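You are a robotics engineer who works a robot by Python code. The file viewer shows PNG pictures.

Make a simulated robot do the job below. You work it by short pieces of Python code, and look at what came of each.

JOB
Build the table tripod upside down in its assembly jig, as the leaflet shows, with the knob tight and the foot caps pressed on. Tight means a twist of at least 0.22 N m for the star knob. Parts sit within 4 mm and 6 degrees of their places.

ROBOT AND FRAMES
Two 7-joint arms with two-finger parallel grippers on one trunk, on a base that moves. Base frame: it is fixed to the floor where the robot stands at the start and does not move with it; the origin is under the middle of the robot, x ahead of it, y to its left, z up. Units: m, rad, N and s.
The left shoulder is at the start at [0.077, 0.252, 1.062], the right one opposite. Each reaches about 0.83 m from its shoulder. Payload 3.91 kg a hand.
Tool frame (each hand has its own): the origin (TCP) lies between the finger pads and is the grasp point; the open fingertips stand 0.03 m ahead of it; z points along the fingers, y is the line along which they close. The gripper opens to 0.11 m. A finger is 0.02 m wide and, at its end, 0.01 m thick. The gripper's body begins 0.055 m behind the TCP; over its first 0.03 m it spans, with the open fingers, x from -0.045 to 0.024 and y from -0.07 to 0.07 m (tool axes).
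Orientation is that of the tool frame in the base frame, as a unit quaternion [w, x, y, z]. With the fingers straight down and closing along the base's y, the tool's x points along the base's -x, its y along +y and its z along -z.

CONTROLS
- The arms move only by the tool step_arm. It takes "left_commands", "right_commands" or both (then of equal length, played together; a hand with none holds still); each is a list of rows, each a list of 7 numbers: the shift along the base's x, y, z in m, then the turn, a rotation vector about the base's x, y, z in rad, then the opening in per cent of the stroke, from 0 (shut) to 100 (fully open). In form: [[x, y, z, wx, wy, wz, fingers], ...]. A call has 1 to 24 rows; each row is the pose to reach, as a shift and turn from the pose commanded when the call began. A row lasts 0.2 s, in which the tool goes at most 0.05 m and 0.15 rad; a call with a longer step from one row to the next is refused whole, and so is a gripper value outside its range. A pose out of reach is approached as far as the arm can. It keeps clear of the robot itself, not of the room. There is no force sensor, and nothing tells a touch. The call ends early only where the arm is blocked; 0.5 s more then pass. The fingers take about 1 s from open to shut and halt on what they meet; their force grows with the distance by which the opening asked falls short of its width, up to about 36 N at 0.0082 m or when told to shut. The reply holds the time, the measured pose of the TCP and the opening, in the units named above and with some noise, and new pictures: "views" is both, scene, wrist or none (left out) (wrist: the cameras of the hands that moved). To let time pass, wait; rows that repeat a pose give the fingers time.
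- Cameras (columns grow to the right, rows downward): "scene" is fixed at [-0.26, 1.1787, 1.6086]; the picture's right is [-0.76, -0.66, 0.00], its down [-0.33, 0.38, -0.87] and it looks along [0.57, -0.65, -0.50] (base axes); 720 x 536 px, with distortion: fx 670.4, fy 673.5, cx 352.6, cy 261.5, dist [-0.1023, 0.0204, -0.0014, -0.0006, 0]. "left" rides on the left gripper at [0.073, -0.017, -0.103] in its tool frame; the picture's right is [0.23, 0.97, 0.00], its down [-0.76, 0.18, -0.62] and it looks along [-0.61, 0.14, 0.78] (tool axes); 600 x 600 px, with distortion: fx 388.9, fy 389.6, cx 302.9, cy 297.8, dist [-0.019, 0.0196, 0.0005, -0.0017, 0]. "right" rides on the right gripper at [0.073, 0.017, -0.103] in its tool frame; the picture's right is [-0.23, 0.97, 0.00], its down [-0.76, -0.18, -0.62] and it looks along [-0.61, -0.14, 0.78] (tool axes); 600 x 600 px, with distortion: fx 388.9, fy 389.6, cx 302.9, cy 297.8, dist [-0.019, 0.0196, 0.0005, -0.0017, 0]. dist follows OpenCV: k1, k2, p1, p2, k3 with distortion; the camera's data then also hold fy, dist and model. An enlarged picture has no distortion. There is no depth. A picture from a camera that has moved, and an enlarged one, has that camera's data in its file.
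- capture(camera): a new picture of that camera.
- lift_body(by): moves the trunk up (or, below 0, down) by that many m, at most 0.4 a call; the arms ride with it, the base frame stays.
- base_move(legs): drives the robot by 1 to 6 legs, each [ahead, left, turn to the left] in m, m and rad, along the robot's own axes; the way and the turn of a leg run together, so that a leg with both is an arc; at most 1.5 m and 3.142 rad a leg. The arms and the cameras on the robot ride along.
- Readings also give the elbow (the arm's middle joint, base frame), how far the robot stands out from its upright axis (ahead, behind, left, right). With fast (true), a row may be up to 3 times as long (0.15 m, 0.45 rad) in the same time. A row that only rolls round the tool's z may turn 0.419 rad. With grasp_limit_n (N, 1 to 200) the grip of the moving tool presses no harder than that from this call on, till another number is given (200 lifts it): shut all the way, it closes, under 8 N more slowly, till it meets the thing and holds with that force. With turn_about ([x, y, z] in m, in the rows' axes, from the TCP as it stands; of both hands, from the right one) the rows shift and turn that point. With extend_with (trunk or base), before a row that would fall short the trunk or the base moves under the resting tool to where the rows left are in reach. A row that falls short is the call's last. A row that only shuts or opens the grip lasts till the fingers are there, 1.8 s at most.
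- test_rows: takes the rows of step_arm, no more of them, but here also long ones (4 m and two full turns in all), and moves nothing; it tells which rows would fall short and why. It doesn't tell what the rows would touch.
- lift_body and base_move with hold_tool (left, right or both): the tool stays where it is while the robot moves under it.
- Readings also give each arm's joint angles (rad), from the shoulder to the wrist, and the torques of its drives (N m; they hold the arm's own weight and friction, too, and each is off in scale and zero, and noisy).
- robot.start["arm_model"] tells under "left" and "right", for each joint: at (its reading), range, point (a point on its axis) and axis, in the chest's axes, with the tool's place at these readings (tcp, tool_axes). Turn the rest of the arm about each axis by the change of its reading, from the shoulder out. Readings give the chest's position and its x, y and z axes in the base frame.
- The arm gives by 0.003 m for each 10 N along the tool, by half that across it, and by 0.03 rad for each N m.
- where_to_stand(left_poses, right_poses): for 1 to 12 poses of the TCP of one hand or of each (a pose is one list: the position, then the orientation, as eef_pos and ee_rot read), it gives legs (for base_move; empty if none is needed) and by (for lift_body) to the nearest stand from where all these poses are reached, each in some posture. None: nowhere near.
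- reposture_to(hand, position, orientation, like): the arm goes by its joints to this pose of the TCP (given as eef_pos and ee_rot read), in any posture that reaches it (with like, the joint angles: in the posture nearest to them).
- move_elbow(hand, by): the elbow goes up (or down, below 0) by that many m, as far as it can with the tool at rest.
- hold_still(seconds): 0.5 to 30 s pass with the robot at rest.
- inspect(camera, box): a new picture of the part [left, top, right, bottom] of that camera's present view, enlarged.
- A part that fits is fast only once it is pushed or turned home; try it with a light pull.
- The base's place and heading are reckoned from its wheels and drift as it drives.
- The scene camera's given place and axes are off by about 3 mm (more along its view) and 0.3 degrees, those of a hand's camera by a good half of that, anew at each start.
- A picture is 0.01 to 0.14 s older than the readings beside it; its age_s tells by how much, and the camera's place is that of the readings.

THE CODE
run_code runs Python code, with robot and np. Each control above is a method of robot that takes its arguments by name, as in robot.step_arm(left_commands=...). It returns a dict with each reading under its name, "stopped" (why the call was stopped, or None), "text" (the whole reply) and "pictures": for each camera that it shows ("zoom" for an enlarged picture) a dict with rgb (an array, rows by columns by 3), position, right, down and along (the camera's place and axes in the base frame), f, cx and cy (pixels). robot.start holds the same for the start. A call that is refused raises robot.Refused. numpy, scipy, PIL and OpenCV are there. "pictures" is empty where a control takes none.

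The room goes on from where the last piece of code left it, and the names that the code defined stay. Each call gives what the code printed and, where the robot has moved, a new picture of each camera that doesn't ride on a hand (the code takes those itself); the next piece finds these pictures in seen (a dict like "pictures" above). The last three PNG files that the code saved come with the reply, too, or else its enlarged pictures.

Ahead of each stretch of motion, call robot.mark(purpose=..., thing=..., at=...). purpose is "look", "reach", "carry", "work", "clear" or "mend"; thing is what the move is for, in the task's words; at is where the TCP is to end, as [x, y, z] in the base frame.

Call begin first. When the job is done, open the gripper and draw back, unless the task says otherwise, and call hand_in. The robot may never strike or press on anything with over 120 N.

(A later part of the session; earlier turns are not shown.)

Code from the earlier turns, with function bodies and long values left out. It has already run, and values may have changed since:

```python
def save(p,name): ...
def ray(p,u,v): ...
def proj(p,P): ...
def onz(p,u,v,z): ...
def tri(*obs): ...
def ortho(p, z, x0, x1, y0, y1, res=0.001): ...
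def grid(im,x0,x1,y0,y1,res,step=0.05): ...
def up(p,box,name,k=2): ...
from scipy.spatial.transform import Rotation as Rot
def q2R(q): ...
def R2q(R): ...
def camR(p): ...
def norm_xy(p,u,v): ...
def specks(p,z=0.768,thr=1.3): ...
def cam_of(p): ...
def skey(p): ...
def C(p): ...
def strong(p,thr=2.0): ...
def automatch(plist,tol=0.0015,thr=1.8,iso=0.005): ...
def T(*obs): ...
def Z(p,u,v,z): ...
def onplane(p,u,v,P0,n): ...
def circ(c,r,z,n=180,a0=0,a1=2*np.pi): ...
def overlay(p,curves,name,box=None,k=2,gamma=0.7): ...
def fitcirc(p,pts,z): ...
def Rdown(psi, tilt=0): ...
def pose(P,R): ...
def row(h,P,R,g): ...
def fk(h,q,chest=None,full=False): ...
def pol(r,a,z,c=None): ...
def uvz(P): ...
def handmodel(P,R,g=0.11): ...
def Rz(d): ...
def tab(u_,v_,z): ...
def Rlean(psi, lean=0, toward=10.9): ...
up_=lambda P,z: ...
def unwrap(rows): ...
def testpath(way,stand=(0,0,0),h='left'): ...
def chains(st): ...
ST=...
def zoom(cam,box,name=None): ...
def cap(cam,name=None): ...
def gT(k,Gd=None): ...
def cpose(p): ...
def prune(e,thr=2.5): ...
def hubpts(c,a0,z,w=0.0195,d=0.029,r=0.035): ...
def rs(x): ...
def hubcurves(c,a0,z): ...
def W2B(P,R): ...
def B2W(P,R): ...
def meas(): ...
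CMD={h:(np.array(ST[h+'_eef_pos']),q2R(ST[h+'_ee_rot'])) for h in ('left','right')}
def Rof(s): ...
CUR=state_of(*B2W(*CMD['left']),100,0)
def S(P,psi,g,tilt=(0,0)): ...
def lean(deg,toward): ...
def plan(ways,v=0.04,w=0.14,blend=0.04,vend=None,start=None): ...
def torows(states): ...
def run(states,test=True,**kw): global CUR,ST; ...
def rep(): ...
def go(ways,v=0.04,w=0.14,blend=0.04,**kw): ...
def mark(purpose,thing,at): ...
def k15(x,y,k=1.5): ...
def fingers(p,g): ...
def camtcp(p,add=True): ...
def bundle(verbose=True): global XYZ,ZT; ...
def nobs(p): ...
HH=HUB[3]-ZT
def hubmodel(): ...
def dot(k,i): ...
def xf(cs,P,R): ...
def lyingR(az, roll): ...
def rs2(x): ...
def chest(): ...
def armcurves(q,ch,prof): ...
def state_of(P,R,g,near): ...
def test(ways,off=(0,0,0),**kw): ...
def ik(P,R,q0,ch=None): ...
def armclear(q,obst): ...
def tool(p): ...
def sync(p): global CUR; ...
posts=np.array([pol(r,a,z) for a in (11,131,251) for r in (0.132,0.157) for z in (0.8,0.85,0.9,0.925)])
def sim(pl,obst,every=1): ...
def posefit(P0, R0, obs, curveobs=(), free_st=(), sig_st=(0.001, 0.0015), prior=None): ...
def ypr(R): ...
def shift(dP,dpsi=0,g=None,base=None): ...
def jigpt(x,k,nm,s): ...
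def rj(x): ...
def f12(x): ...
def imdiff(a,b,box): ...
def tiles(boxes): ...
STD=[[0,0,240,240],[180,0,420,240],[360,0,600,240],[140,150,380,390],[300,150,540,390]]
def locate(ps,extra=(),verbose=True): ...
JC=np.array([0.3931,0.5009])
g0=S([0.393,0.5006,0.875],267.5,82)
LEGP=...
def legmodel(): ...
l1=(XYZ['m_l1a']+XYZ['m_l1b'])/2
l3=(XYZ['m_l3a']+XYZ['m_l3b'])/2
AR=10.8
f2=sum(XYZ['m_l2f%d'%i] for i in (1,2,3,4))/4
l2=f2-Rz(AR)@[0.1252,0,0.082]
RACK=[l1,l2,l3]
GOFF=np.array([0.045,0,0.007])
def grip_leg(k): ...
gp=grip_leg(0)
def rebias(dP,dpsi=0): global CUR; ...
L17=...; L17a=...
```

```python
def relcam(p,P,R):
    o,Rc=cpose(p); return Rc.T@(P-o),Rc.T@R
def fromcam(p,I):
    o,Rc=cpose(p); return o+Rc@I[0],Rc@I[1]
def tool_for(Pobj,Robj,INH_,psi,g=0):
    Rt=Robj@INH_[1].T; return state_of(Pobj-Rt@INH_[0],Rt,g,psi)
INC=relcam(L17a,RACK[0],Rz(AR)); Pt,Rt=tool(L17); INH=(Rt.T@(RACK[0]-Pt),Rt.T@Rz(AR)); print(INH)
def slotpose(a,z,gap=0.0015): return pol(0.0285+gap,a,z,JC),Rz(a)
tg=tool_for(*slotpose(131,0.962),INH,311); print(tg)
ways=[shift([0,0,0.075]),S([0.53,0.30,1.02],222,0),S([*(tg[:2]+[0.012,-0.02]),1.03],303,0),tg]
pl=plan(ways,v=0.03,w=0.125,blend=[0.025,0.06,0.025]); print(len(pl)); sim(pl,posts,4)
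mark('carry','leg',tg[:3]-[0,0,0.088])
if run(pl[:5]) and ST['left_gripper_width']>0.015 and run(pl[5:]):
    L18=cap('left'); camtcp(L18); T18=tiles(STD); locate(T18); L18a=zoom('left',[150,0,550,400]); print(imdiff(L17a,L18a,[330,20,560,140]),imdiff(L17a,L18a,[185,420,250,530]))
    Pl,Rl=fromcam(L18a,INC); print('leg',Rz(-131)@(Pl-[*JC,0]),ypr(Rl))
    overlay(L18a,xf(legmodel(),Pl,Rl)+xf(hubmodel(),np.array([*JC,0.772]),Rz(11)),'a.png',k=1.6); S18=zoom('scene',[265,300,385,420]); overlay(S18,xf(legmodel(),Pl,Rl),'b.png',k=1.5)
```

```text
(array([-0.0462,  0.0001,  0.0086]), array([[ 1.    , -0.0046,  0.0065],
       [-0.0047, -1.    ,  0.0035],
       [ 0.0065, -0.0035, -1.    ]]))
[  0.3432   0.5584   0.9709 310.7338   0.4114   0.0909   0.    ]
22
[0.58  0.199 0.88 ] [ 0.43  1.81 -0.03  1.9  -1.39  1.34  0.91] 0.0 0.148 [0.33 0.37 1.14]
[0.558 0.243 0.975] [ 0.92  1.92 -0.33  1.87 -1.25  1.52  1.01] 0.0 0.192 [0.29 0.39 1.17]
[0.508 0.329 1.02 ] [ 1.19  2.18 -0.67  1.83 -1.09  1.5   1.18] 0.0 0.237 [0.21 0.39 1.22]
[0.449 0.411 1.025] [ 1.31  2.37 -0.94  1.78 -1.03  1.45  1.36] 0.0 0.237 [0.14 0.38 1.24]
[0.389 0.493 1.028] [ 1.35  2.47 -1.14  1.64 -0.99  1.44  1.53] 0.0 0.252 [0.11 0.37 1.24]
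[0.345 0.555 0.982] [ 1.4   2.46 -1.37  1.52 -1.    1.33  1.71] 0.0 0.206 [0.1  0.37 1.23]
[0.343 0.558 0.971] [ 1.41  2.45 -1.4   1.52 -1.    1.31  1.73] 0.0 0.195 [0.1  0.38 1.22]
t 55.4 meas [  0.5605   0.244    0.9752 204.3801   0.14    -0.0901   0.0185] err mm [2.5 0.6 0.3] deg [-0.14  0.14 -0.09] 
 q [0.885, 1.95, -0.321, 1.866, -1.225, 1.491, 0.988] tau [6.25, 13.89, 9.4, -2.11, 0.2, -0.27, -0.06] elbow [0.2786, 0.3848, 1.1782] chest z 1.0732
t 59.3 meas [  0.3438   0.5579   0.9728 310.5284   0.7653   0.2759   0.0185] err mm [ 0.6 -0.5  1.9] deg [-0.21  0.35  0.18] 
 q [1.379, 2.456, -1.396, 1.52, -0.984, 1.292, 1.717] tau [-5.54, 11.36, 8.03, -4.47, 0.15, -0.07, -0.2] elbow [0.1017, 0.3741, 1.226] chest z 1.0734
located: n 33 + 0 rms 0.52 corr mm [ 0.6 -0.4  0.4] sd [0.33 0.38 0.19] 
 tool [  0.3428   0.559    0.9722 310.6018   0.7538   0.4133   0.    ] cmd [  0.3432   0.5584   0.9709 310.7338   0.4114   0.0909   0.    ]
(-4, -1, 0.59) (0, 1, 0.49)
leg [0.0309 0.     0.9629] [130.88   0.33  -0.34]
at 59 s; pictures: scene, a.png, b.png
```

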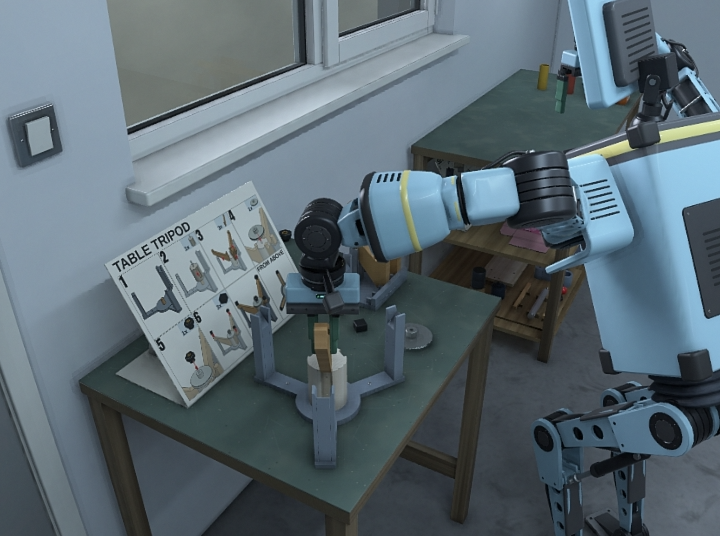

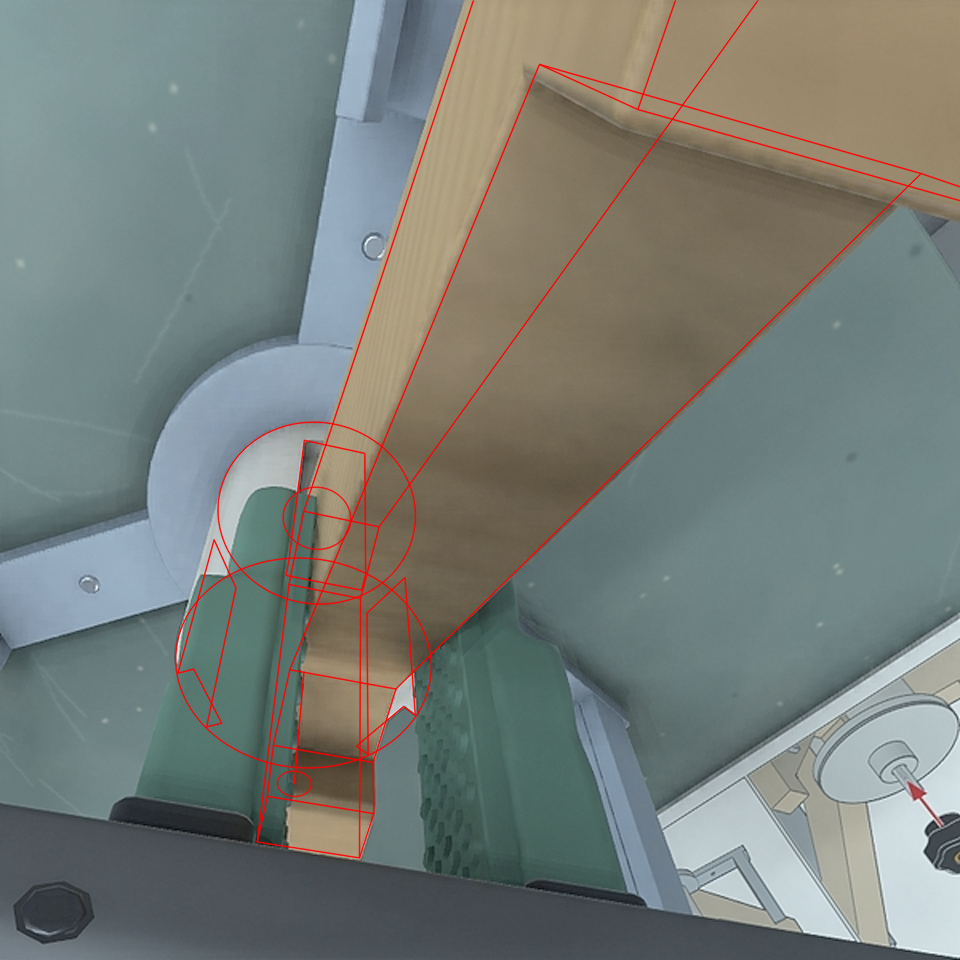

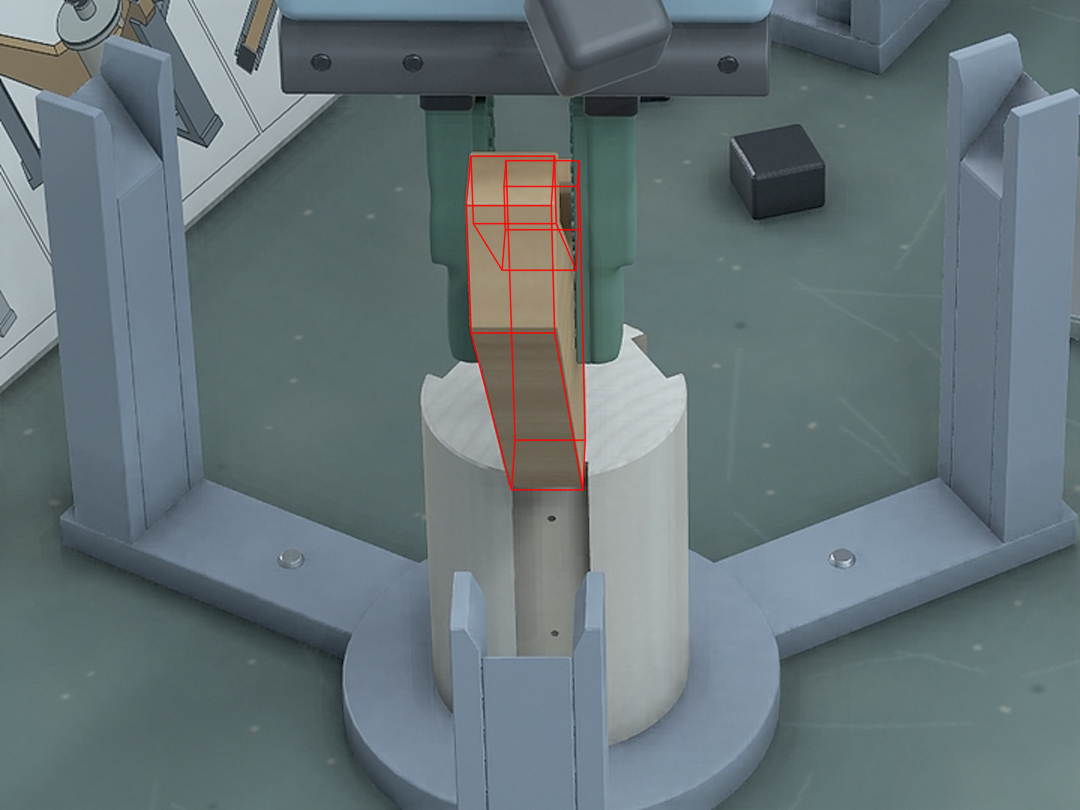

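```python
def correct(Pnow,Rnow,Pgoal,Rgoal,base=None):
    # command that moves the held thing from its seen pose to the goal
    b=CUR if base is None else base
    dR=Rgoal@Rnow.T; return state_of(Pgoal+dR@(b[:3]-Pnow),dR@Rof(b),b[6],b[3])
def legstate(a,name=None):
    global Pl,Rl
    T_=tiles(STD); camtcp(T_[0]); locate(T_); p=zoom('left',[150,0,550,400])
    Pl,Rl=fromcam(p,INC); Q=Rz(-a); b=Q@(Pl+Rl@[0,0,-0.087]-[*JC,0]); f=Q@(Pl+Rl@[0.125,0,0.082]-[*JC,0])
    print('hook',Q@(Pl-[*JC,0]),'bottom',b,'foot',f,'slip px',imdiff(LREF,p,[330,20,560,140]),imdiff(LREF,p,[185,420,250,530]))
    return p
LREF=L18a
s1=correct(Pl,Rl,*slotpose(131,0.958,0.0013)); s2=s1.copy(); s2[2]-=0.012
if run([s1,shift([0,0,-0.004],base=s1),shift([0,0,-0.008],base=s1),s2]):
    p=legstate(131); S19=zoom('scene',[265,310,385,430]); overlay(S19,xf(legmodel(),Pl,Rl),'b.png',[250,40,500,480],k=2.5)
```

```text
t 60.6 meas [  0.3445   0.5573   0.9533 310.5284   0.4125   0.0609   0.0185] err mm [ 0.7 -0.2 -0.3] deg [-0.33  0.34  0.3 ] 
 q [1.395, 2.438, -1.435, 1.532, -0.99, 1.251, 1.719] tau [-5.99, 11.99, 8.27, -3.98, 0.04, -0.13, -0.12] elbow [0.1027, 0.3778, 1.2223] chest z 1.0734
located: n 31 + 0 rms 0.47 corr mm [-0.2 -0.6 -0.6] sd [0.31 0.37 0.18] 
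 tool [  0.3434   0.5587   0.9536 310.5268   0.276    0.0297   0.    ] cmd [  0.3438   0.5575   0.9536 310.8591   0.0734  -0.2421   0.    ]
hook [ 0.0302 -0.0002  0.9449] bottom [ 0.03   -0.0001  0.8579] foot [ 0.1554 -0.0007  1.0266] slip px (0, 0, 0.92) (0, 0, 0.5)
at 61 s; pictures: scene, b.png
```

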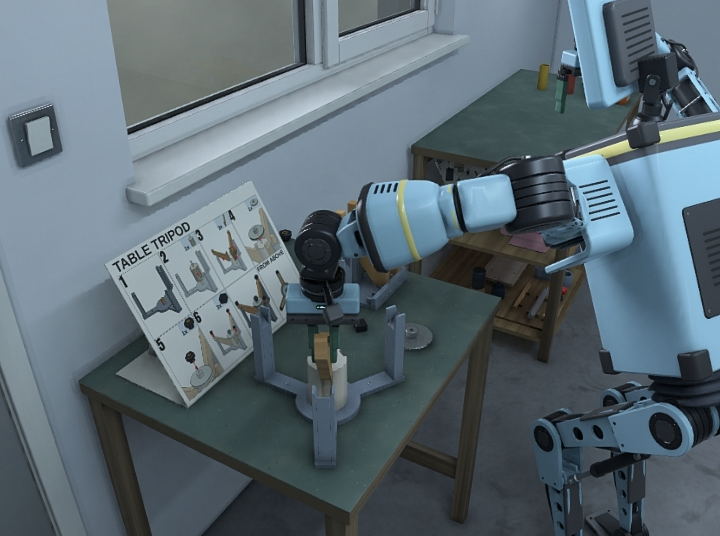

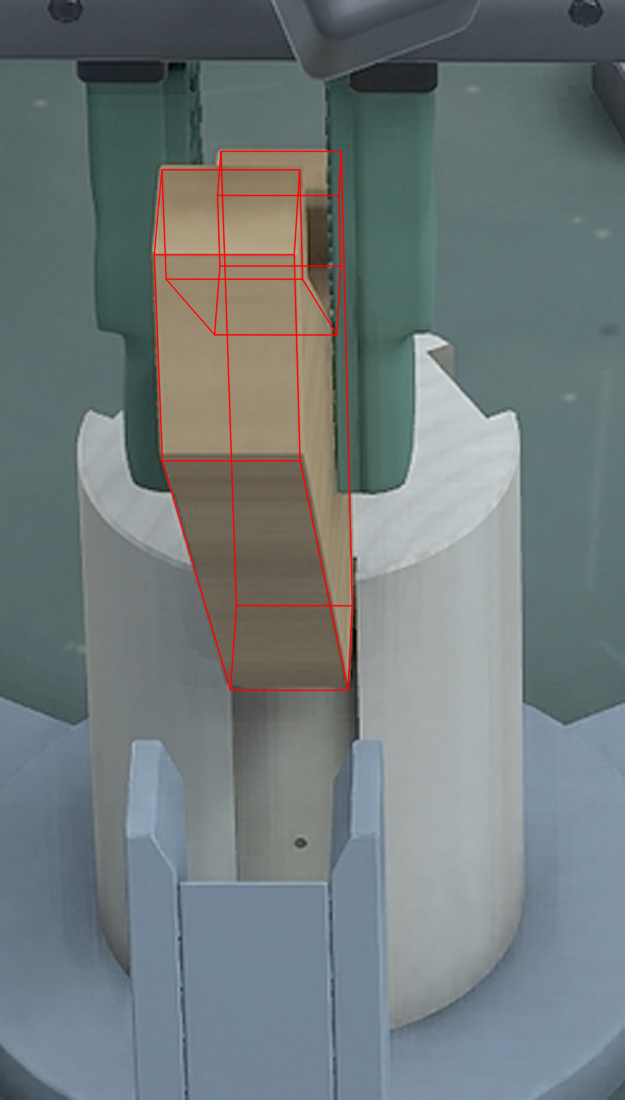

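```python
s1=correct(Pl,Rl,*slotpose(131,0.8745,0.0006))
if go([s1],v=0.014):
    p=legstate(131); overlay(p,xf(legmodel(),Pl,Rl)+xf(hubmodel(),np.array([*JC,0.772]),Rz(11)),'a.png',k=1.5); S19=zoom('scene',[265,310,385,430]); overlay(S19,xf(legmodel(),Pl,Rl),'b.png',[250,100,500,540],k=2.5)
```

```text
t 62.2 meas [  0.3463   0.558    0.8858 310.8888   0.3644  -0.0418   0.0185] err mm [2.  1.5 2.5] deg [-0.17  0.14  0.15] 
 q [1.445, 2.361, -1.581, 1.56, -1.04, 1.101, 1.758] tau [-5.39, 10.82, 8.13, -3.62, 0.19, -0.13, -0.12] elbow [0.1129, 0.3923, 1.1996] chest z 1.0735
located: n 25 + 0 rms 0.53 corr mm [ 0.7 -1.1 -0.6] sd [0.27 0.27 0.12] 
 tool [  0.3447   0.5591   0.8848 311.0649   0.2932   0.0556   0.    ] cmd [  0.3443   0.5564   0.8833 311.0629   0.2203  -0.1882   0.    ]
hook [ 0.0298 -0.0018  0.8759] bottom [ 0.0296 -0.0017  0.7889] foot [ 0.1549 -0.0012  0.9577] slip px (0, 0, 0.85) (0, 0, 0.51)
at 62 s; pictures: scene, a.png, b.png
```

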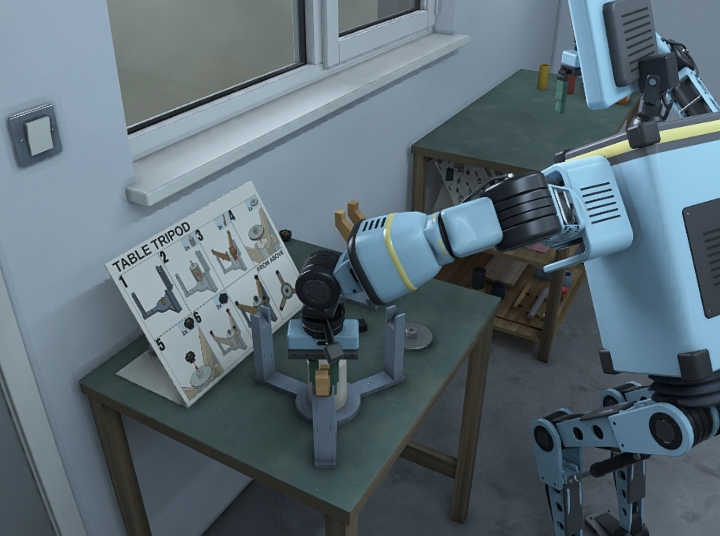

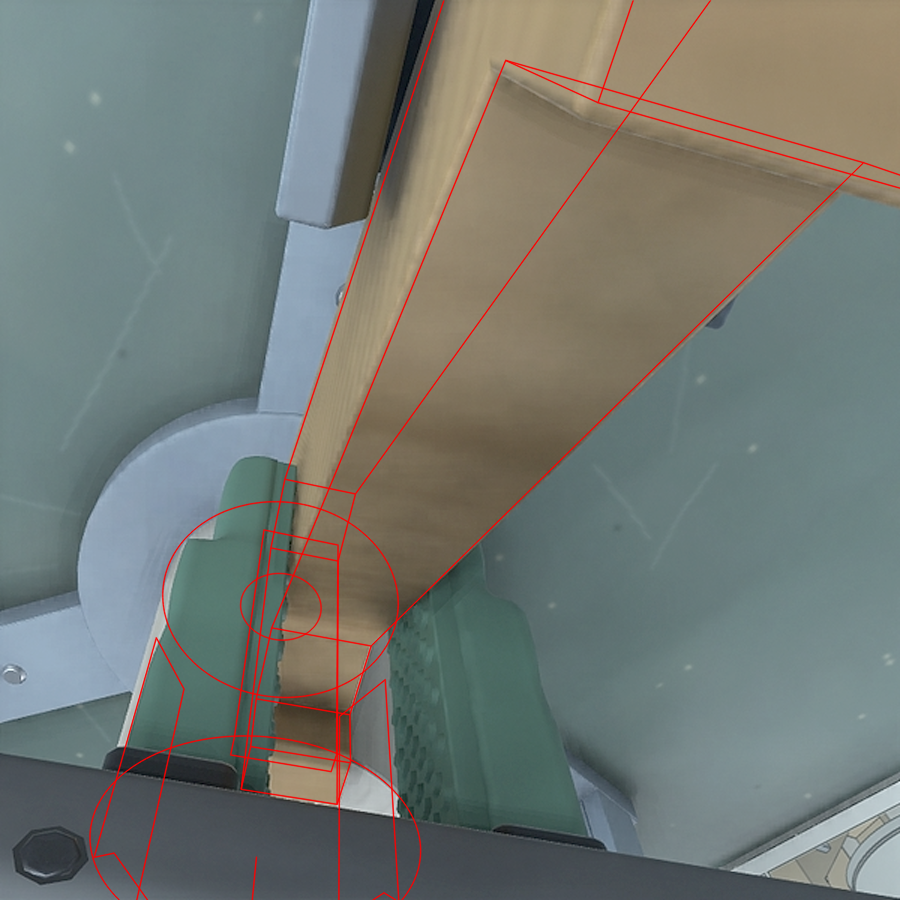

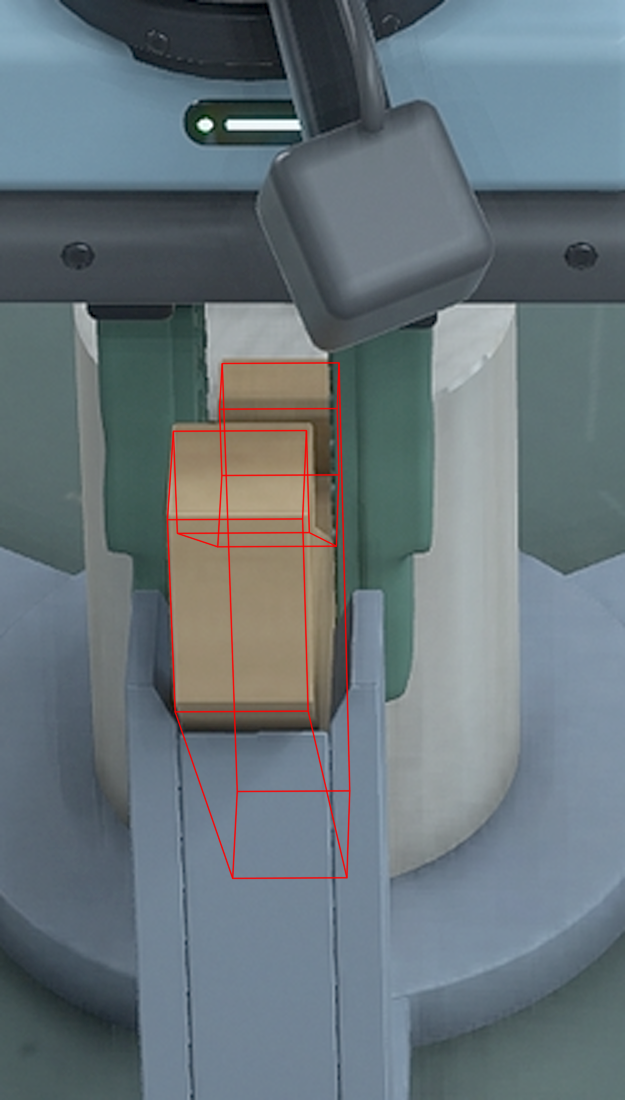

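```python
s1=correct(Pl,Rl,*slotpose(131,0.8737,0.0003))
if run([(CUR+s1)/2,s1]):
    p=legstate(131); overlay(p,xf(legmodel(),Pl,Rl)+xf(hubmodel(),np.array([*JC,0.772]),Rz(11)),'a.png',k=1.5)
```

```text
t 63.1 meas [  0.3468   0.5554   0.8823 310.6327   0.6206  -0.0352   0.0185] err mm [3.1 0.7 1.1] deg [-0.09  0.27  0.13] 
 q [1.445, 2.365, -1.585, 1.573, -1.045, 1.091, 1.759] tau [-5.11, 9.93, 6.57, -2.53, 0.32, -0.2, -0.15] elbow [0.1118, 0.3922, 1.1988] chest z 1.0735
located: n 29 + 0 rms 0.62 corr mm [-0.3 -0.7  1.1] sd [0.24 0.26 0.11] 
 tool [  0.3442   0.557    0.883  310.6938   0.4905  -0.0564   0.    ] cmd [  0.3437   0.5547   0.8812 310.7226   0.3512  -0.1634   0.    ]
hook [0.0286 0.0002 0.8742] bottom [ 0.0286 -0.      0.7872] foot [0.1537 0.0003 0.9561] slip px (0, 0, 0.86) (-1, 0, 0.49)
at 63 s; pictures: scene, a.png
```

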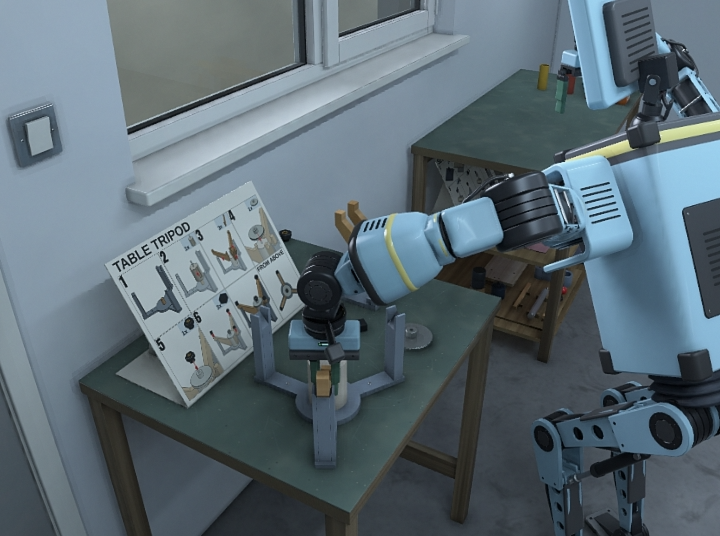

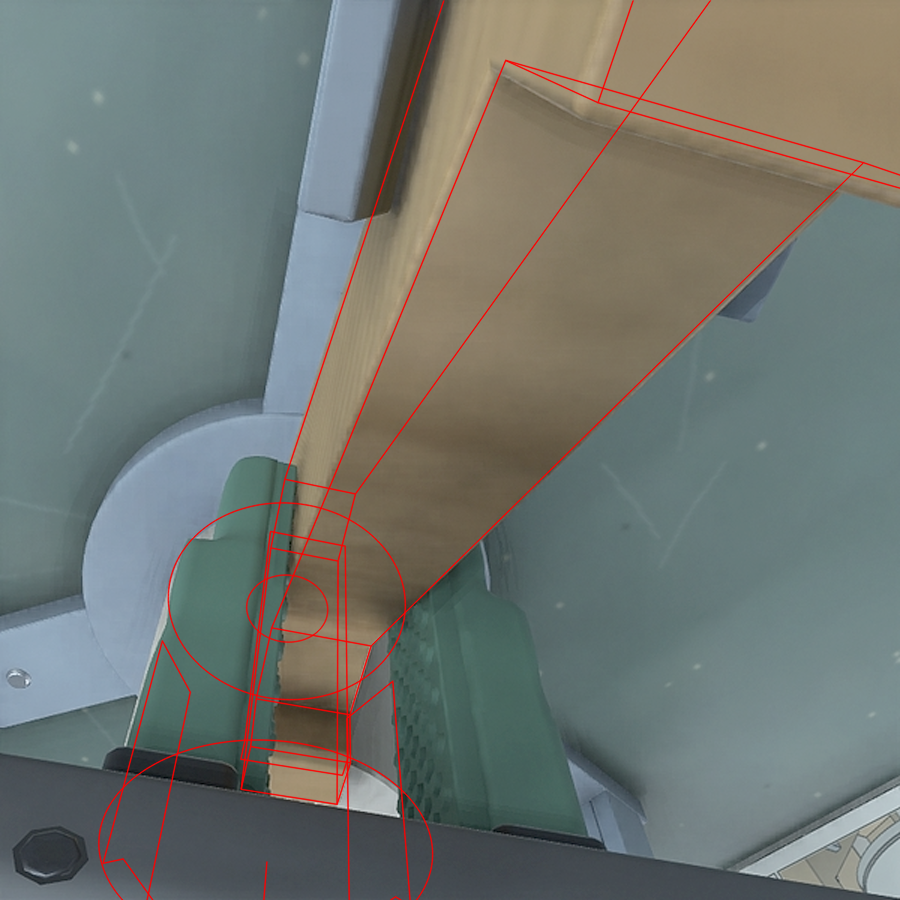

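```python
mark('clear','leg',CUR[:3]+[0,0,0.09])
run([shift([0,0,0],g=33)],test=False)
def reach_leg(k,mid):
    global gp
    gp=grip_leg(k); mark('reach','leg',gp)
    top=shift([0,0,0.105]); top[4:6]=0
    ok=go([top,mid,S(up_(gp,0.955),AR+180,34),S(gp,AR+180,34)],v=0.038,w=0.145,blend=[0.03,0.06,0.03])
    if ok:
        T_=tiles(STD); camtcp(T_[0]); locate(T_); p=zoom('left',[150,0,550,400]); overlay(p,xf(legmodel(),RACK[k],Rz(AR)),'a.png',k=1.5)
        return p
rebias([0.0005,0.001,0.0012],0)
L20=reach_leg(1,S([0.50,0.30,0.99],232,34))
S20=zoom('scene',[270,330,390,420]); overlay(S20,xf(hubmodel(),np.array([*JC,0.772]),Rz(11))+xf(legmodel(),*slotpose(131,0.8738,0)),'b.png',k=1.5)
```

```text
t 63.6 meas [  0.3461   0.5549   0.8818 310.7844   0.4201  -0.1942   0.0367] err mm [2.4 0.2 0.6] deg [ 0.06  0.07 -0.03] 
 q [1.447, 2.365, -1.588, 1.573, -1.045, 1.087, 1.759] tau [-6.01, 10.79, 7.7, -3.36, -0.05, -0.23, -0.08] elbow [0.1111, 0.3898, 1.198] chest z 1.0735
t 68.4 meas [  0.5908   0.1411   0.8635 190.6946   0.253   -0.2097   0.0375] err mm [-0.  -1.1 -1.2] deg [-0.11  0.25 -0.21] 
 q [0.028, 1.979, 0.244, 1.895, -1.326, 1.164, 1.025] tau [10.65, 10.0, 8.23, -1.48, -0.01, -0.08, -0.08] elbow [0.3728, 0.3351, 1.1667] chest z 1.0746
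located: n 8 + 0 rms 0.68 corr mm [ 1.2 -1.  -0.2] sd [0.35 0.33 0.23] 
 tool [  0.5904   0.1412   0.8634 190.7649   0.2588  -0.2469   0.    ] cmd [  0.5909   0.1422   0.8647 190.8      0.       0.      34.    ]
at 68 s; pictures: scene, a.png, b.png
```

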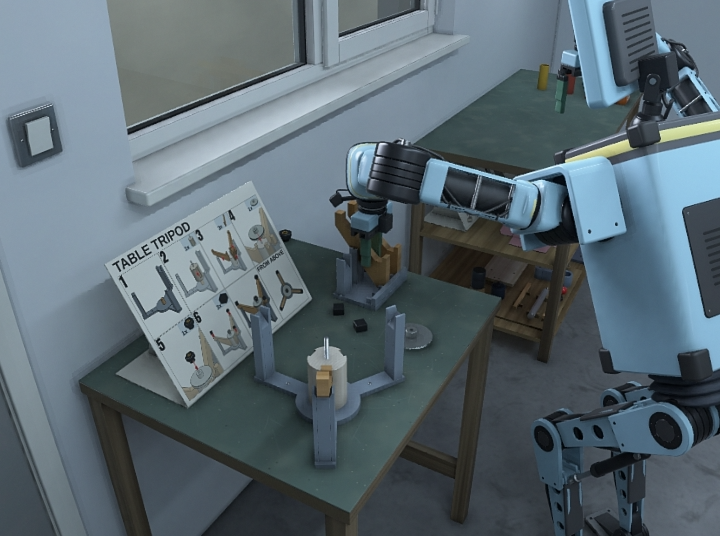

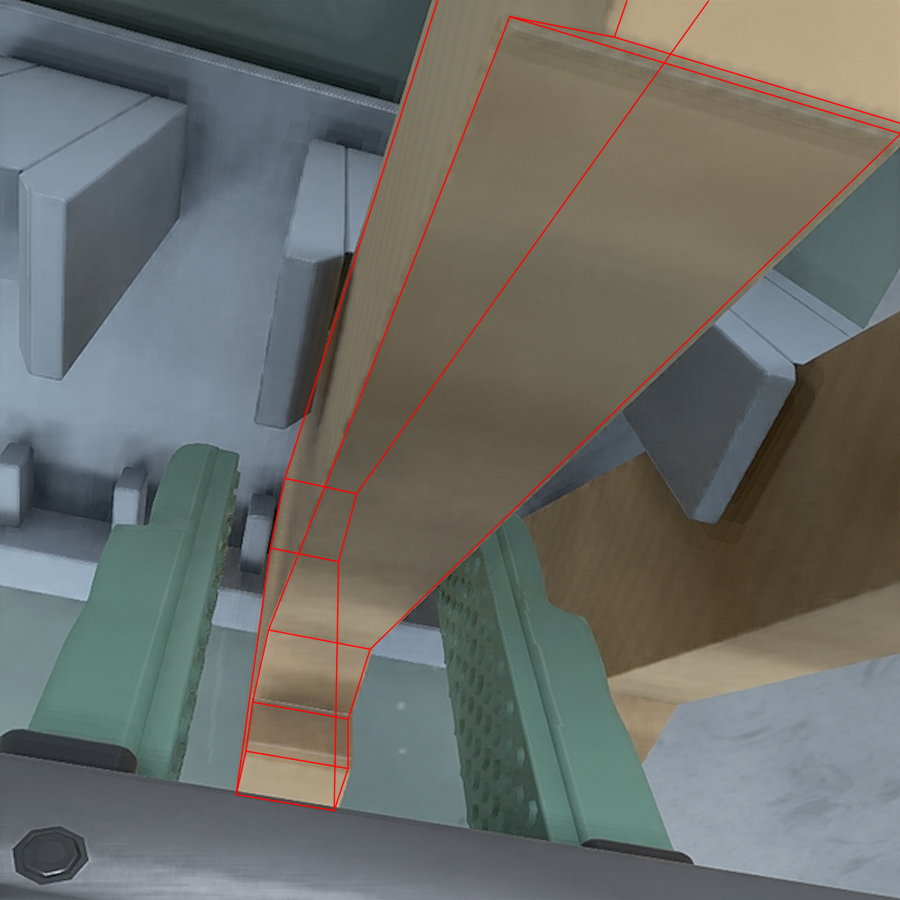

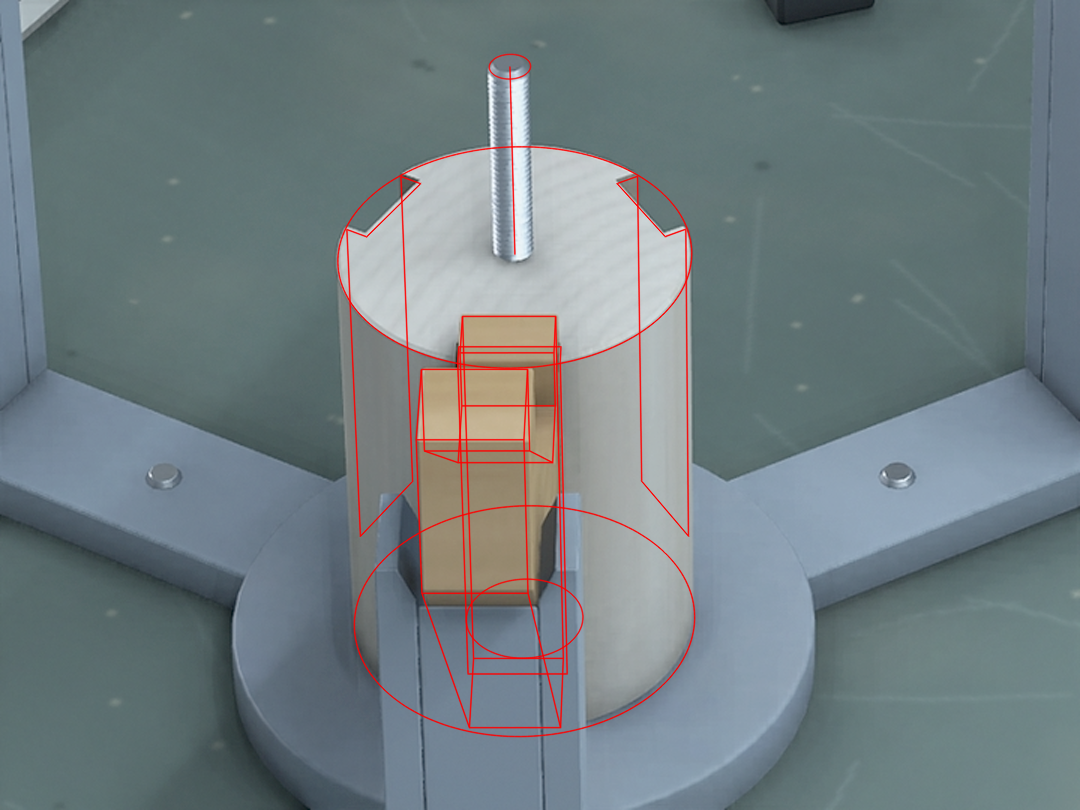

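```python
INC1=INC
def grip_here(k,p0):
    global INC,INH,LREF
    Pt,_=tool(p0); lat=(grip_leg(k)-Pt)@(Rz(AR)[:,1]); print('lateral mm',lat*1000)
    s1=shift(lat*Rz(AR)[:,1],g=25); run([s1,shift([0,0,0],base=s1,g=0)],test=False)
    T_=tiles(STD); camtcp(T_[0]); locate(T_); p=zoom('left',[150,0,550,400]); I=relcam(p,RACK[k],Rz(AR))
    dP=INC1[1].T@(I[0]-INC1[0]); w=Rot.from_matrix(INC1[1].T@I[1]).as_rotvec(); print('vs first leg mm',(dP*1000).round(1),'deg',np.degrees(w).round(2))
    INC=(INC1[0]+INC1[1]@(dP*[1,0,1]),INC1[1]@Rot.from_rotvec(w*[0,1,0]).as_matrix())
    P_,R_=fromcam(p,INC); Pt,Rt=tool(p); INH=(Rt.T@(P_-Pt),Rt.T@R_); LREF=p
    return p
L21=grip_here(1,L20)
tg=tool_for(*slotpose(11,0.961,0.0012),INH,191); print(tg)
ways=[shift([0,0,0.075]),S([0.54,0.29,0.99],191,0),S([*(tg[:2]+[0.008,-0.03]),0.995],191,0),tg]
pl=plan(ways,v=0.032,w=0.125,blend=[0.025,0.06,0.02]); print(len(pl))
mark('carry','leg',tg[:3]-[0,0,0.088])
if ST['left_gripper_width']>0.015 and run(pl):
    p=legstate(11); overlay(p,xf(legmodel(),Pl,Rl)+xf(hubmodel(),np.array([*JC,0.772]),Rz(11)),'a.png',k=1.5); S21=zoom('scene',[240,270,360,390]); overlay(S21,xf(legmodel(),Pl,Rl),'b.png',k=1.6); LREF=p
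```

```text
lateral mm 0.890239680537969
t 69.4 meas [  0.5911   0.1426   0.8637 190.6946   0.1389  -0.2199   0.0185] err mm [ 0.4 -0.5 -1. ] deg [-0.11  0.14 -0.22] 
 q [0.028, 1.979, 0.244, 1.894, -1.326, 1.164, 1.023] tau [10.55, 11.09, 8.86, -2.11, 0.13, -0.11, -0.17] elbow [0.3727, 0.3334, 1.1674] chest z 1.0746
located: n 5 + 0 rms 0.17 corr mm [0.2 0.3 0.4] sd [0.46 0.35 0.69] 
 tool [  0.5906   0.1422   0.8633 190.8069   0.2658  -0.267    0.    ] cmd [  0.5907   0.1431   0.8647 190.8      0.       0.       0.    ]
vs first leg mm [ 1.1 -0.   3.1] deg [-0.43 -0.06 -0.29]
[  0.4662   0.5149   0.9666 190.7174  -0.1616  -0.3493   0.    ]
17
t 73.3 meas [  0.4677   0.5131   0.9653 190.8087  -0.0789  -0.3546   0.0185] err mm [ 1.4 -1.8 -1.3] deg [ 0.09  0.08 -0.01] 
 q [1.365, 2.18, -1.126, 1.424, -1.127, 1.419, -0.099] tau [-1.54, 12.83, 8.8, -3.15, 0.04, -0.26, -0.06] elbow [0.177, 0.3999, 1.1896] chest z 1.0713
located: n 30 + 0 rms 0.28 corr mm [ 0.5  0.4 -0. ] sd [0.36 0.32 0.14] 
 tool [  0.4671   0.5132   0.966  190.7985   0.0251  -0.3303   0.    ] cmd [  0.4662   0.5149   0.9666 190.7174  -0.1616  -0.3493   0.    ]
hook [ 0.0302 -0.0019  0.9604] bottom [ 0.0303 -0.0016  0.8734] foot [ 0.1552 -0.002   1.0424] slip px (1, 0, 0.42) (0, 0, 0.69)
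at 73 s; pictures: scene, a.png, b.png
```

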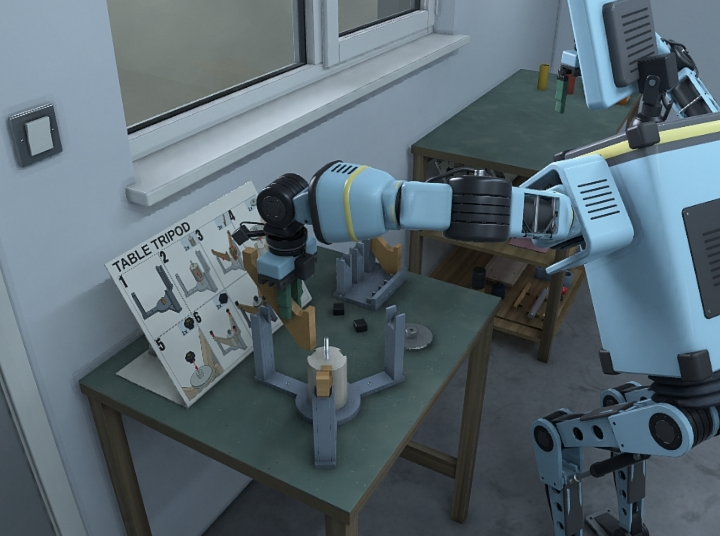

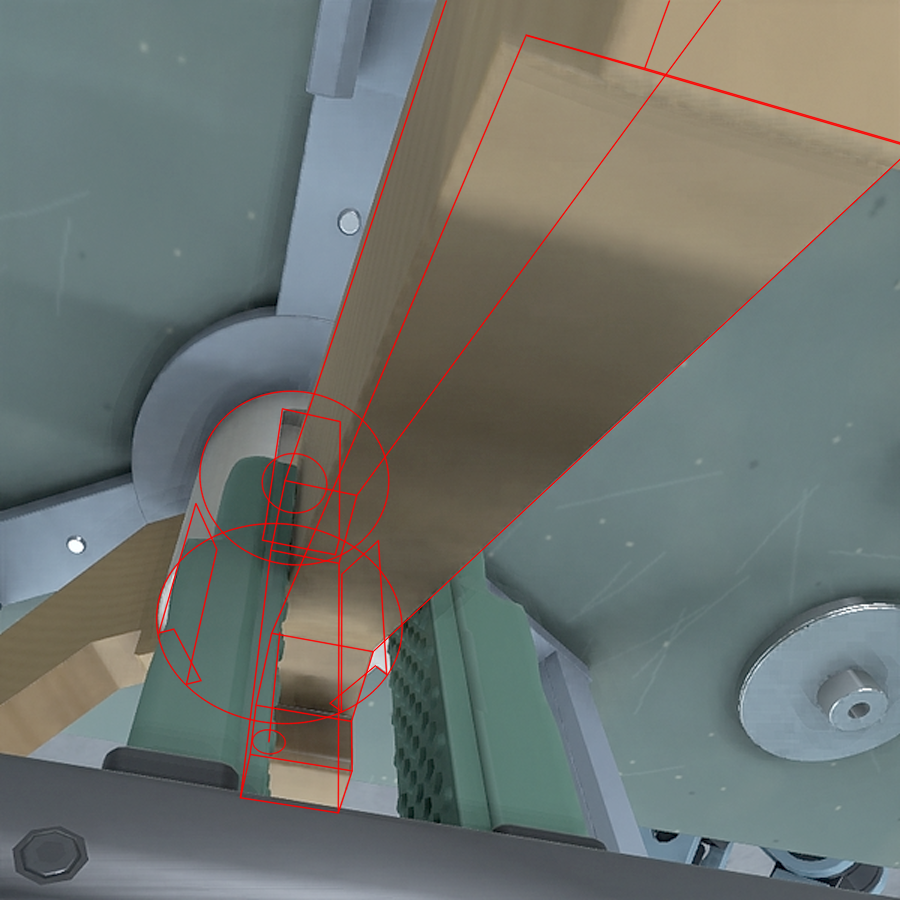

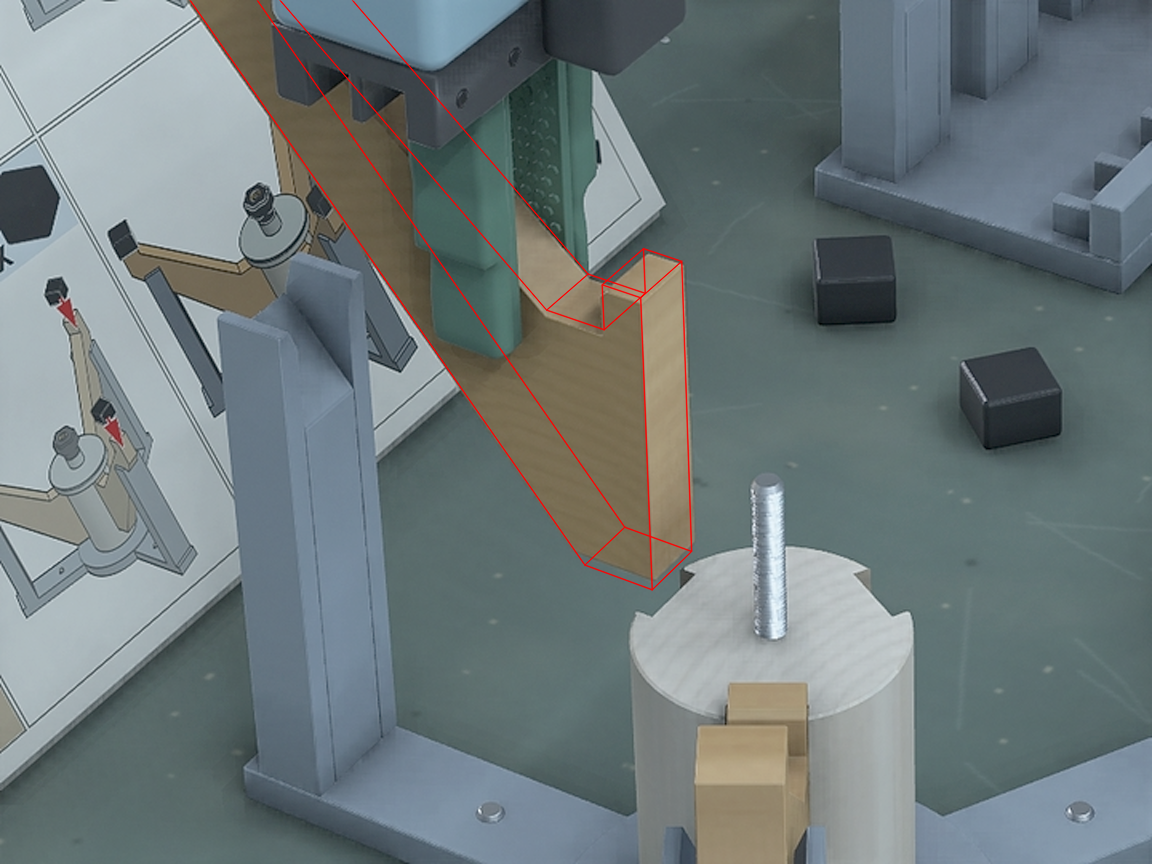

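```python
LEGP[0,1]=LEGP[1,1]=LEGP[-1,1]=-0.0842; LEGP[1,0]=0.0222
HC=JC+0.0005*np.array([np.cos(np.radians(-49)),np.sin(np.radians(-49))])
def slotpose(a,z,gap=0.0015): return pol(0.0285+gap,a,z,HC),Rz(a)
def legstate(a):
    global Pl,Rl
    T_=tiles(STD); camtcp(T_[0]); locate(T_); p=zoom('left',[150,0,550,400])
    Pl,Rl=fromcam(p,INC); Q=Rz(-a); b=Q@(Pl+Rl@[0,0,-0.0842]-[*HC,0]); f=Q@(Pl+Rl@[0.125,0,0.082]-[*HC,0])
    print('hook',Q@(Pl-[*HC,0]),'bottom',b,'foot',f,'slip px',imdiff(LREF,p,[330,20,560,140]),imdiff(LREF,p,[185,420,250,530]))
    global BOT; BOT=b
    return p
INC=(INC[0]+INC[1]@[0,0,-0.0005],INC[1]); Pl,Rl=fromcam(p,INC)
def start_in(a):
    global p
    s1=correct(Pl,Rl,*slotpose(a,0.9535,0.0013))
    if not run([(CUR+s1)/2,s1]): return
    p=legstate(a)
    if abs(BOT[1])<0.0012:
        s1=correct(Pl,Rl,*slotpose(a,Pl[2]-0.0005,0.0013))
        if run([s1]+[shift([0,0,-z],base=s1) for z in (0.003,0.006,0.010)]): p=legstate(a)
start_in(11)
S22=zoom('scene',[240,270,360,390]); overlay(S22,xf(legmodel(),Pl,Rl),'b.png',[300,120,620,480],k=3)
```

```text
t 74.2 meas [  0.468    0.5139   0.9591 190.8086  -0.4006  -0.6139   0.0185] err mm [ 2.2 -2.3 -1.1] deg [ 0.17 -0.04 -0.25] 
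 q [1.401, 2.168, -1.148, 1.428, -1.145, 1.417, -0.094] tau [-1.83, 13.0, 8.81, -3.02, 0.13, -0.12, -0.12] elbow [0.1746, 0.4052, 1.183] chest z 1.0731
located: n 33 + 0 rms 0.29 corr mm [ 0.3 -0.2  0.5] sd [0.31 0.29 0.13] 
 tool [  0.4672   0.5139   0.959  190.8416  -0.4038  -0.5893   0.    ] cmd [  0.4658   0.5163   0.9602 190.6386  -0.3559  -0.368    0.    ]
hook [ 0.0302 -0.0009  0.9528] bottom [ 0.0305 -0.0013  0.8686] foot [ 0.155  -0.0002  1.0352] slip px (0, 0, 0.92) (0, 0, 0.78)
at 74 s; pictures: scene, b.png
```

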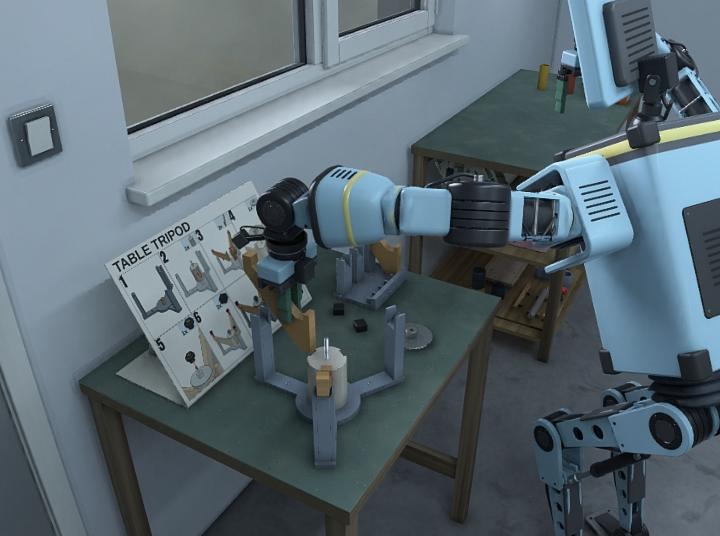

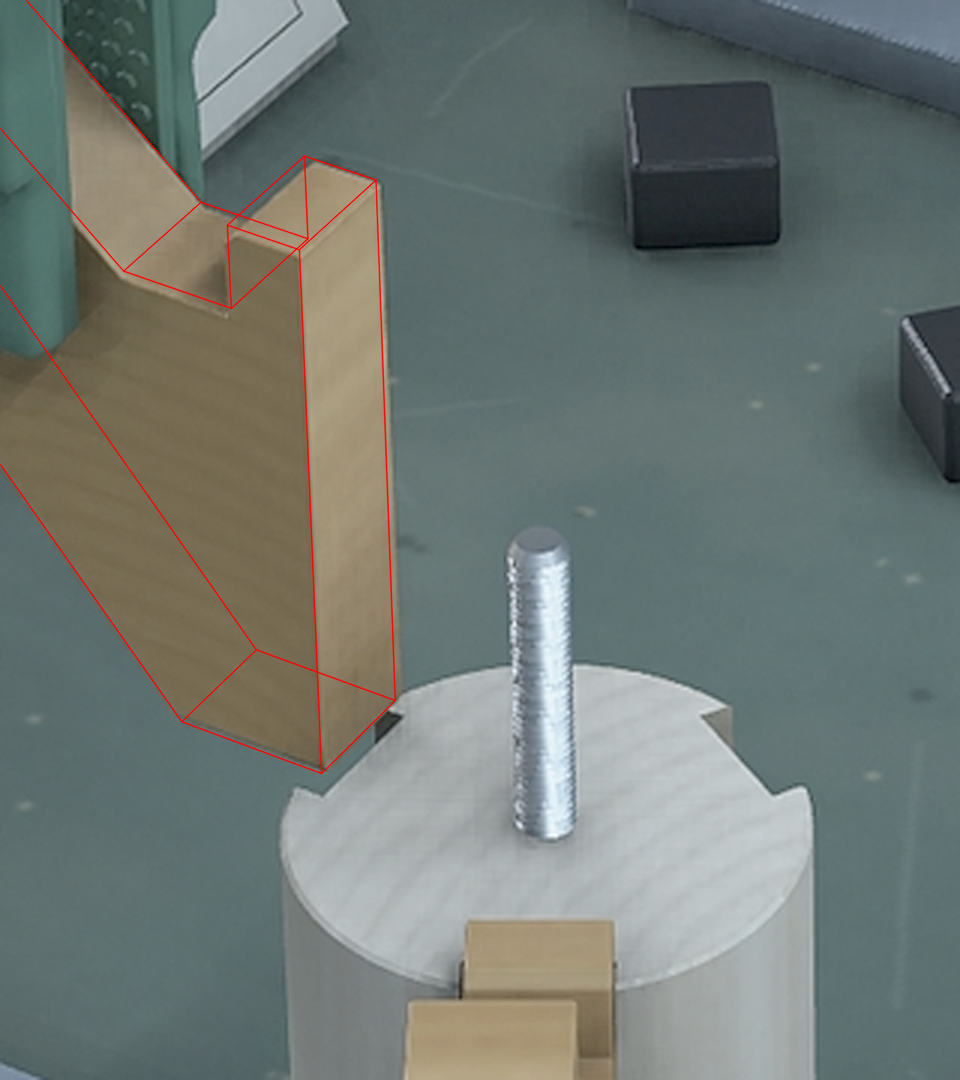

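```python
def un3(x,y,o,k): return ((x+0.5)/k-0.5+o[0],(y+0.5)/k-0.5+o[1])
for nm,xy in dict(i_plus=(324,797),i_minus=(402,716)).items(): print(nm,Rz(-11)@(Z(S22,*un3(*xy,(300,120),3),0.772+HH)-[*HC,0]))
for nm,xy in dict(i_plus=(701,715),i_minus=(773,795)).items(): print('right slot',nm,Rz(-251)@(Z(S22,*un3(*xy,(300,120),3),0.772+HH)-[*HC,0]))
s1=correct(Pl,Rl,*slotpose(11,Pl[2],0.0013)); print((s1-CUR))
if run([s1,s1]): p=legstate(11)
```

```text
i_plus [0.029  0.0095 0.8664]
i_minus [ 0.0295 -0.0103  0.8664]
right slot i_plus [0.0289 0.0108 0.8664]
right slot i_minus [ 0.0288 -0.009   0.8664]
[-0.0005  0.0007 -0.0001 -0.121   0.2357  0.2377  0.    ]
t 74.6 meas [  0.4659   0.5152   0.9596 190.4555  -0.0899  -0.24     0.0185] err mm [ 0.7 -1.7 -0.5] deg [-0.06  0.03 -0.11] 
 q [1.398, 2.168, -1.15, 1.426, -1.15, 1.419, -0.103] tau [-1.54, 12.81, 9.27, -2.83, 0.01, -0.09, -0.12] elbow [0.1765, 0.406, 1.1816] chest z 1.0731
located: n 30 + 0 rms 0.26 corr mm [-0.2  0.3  0.1] sd [0.31 0.3  0.14] 
 tool [  0.4661   0.5152   0.959  190.3447  -0.0383  -0.2377   0.    ] cmd [  0.4652   0.5169   0.9601 190.5176  -0.1203  -0.1304   0.    ]
hook [0.0293 0.0011 0.9529] bottom [0.0292 0.0013 0.8687] foot [0.1544 0.0001 1.0347] slip px (0, 0, 0.9) (0, 0, 0.76)
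at 75 s; pictures: scene, 519_zoom.png, 520_zoom.png, 521_zoom.png
```

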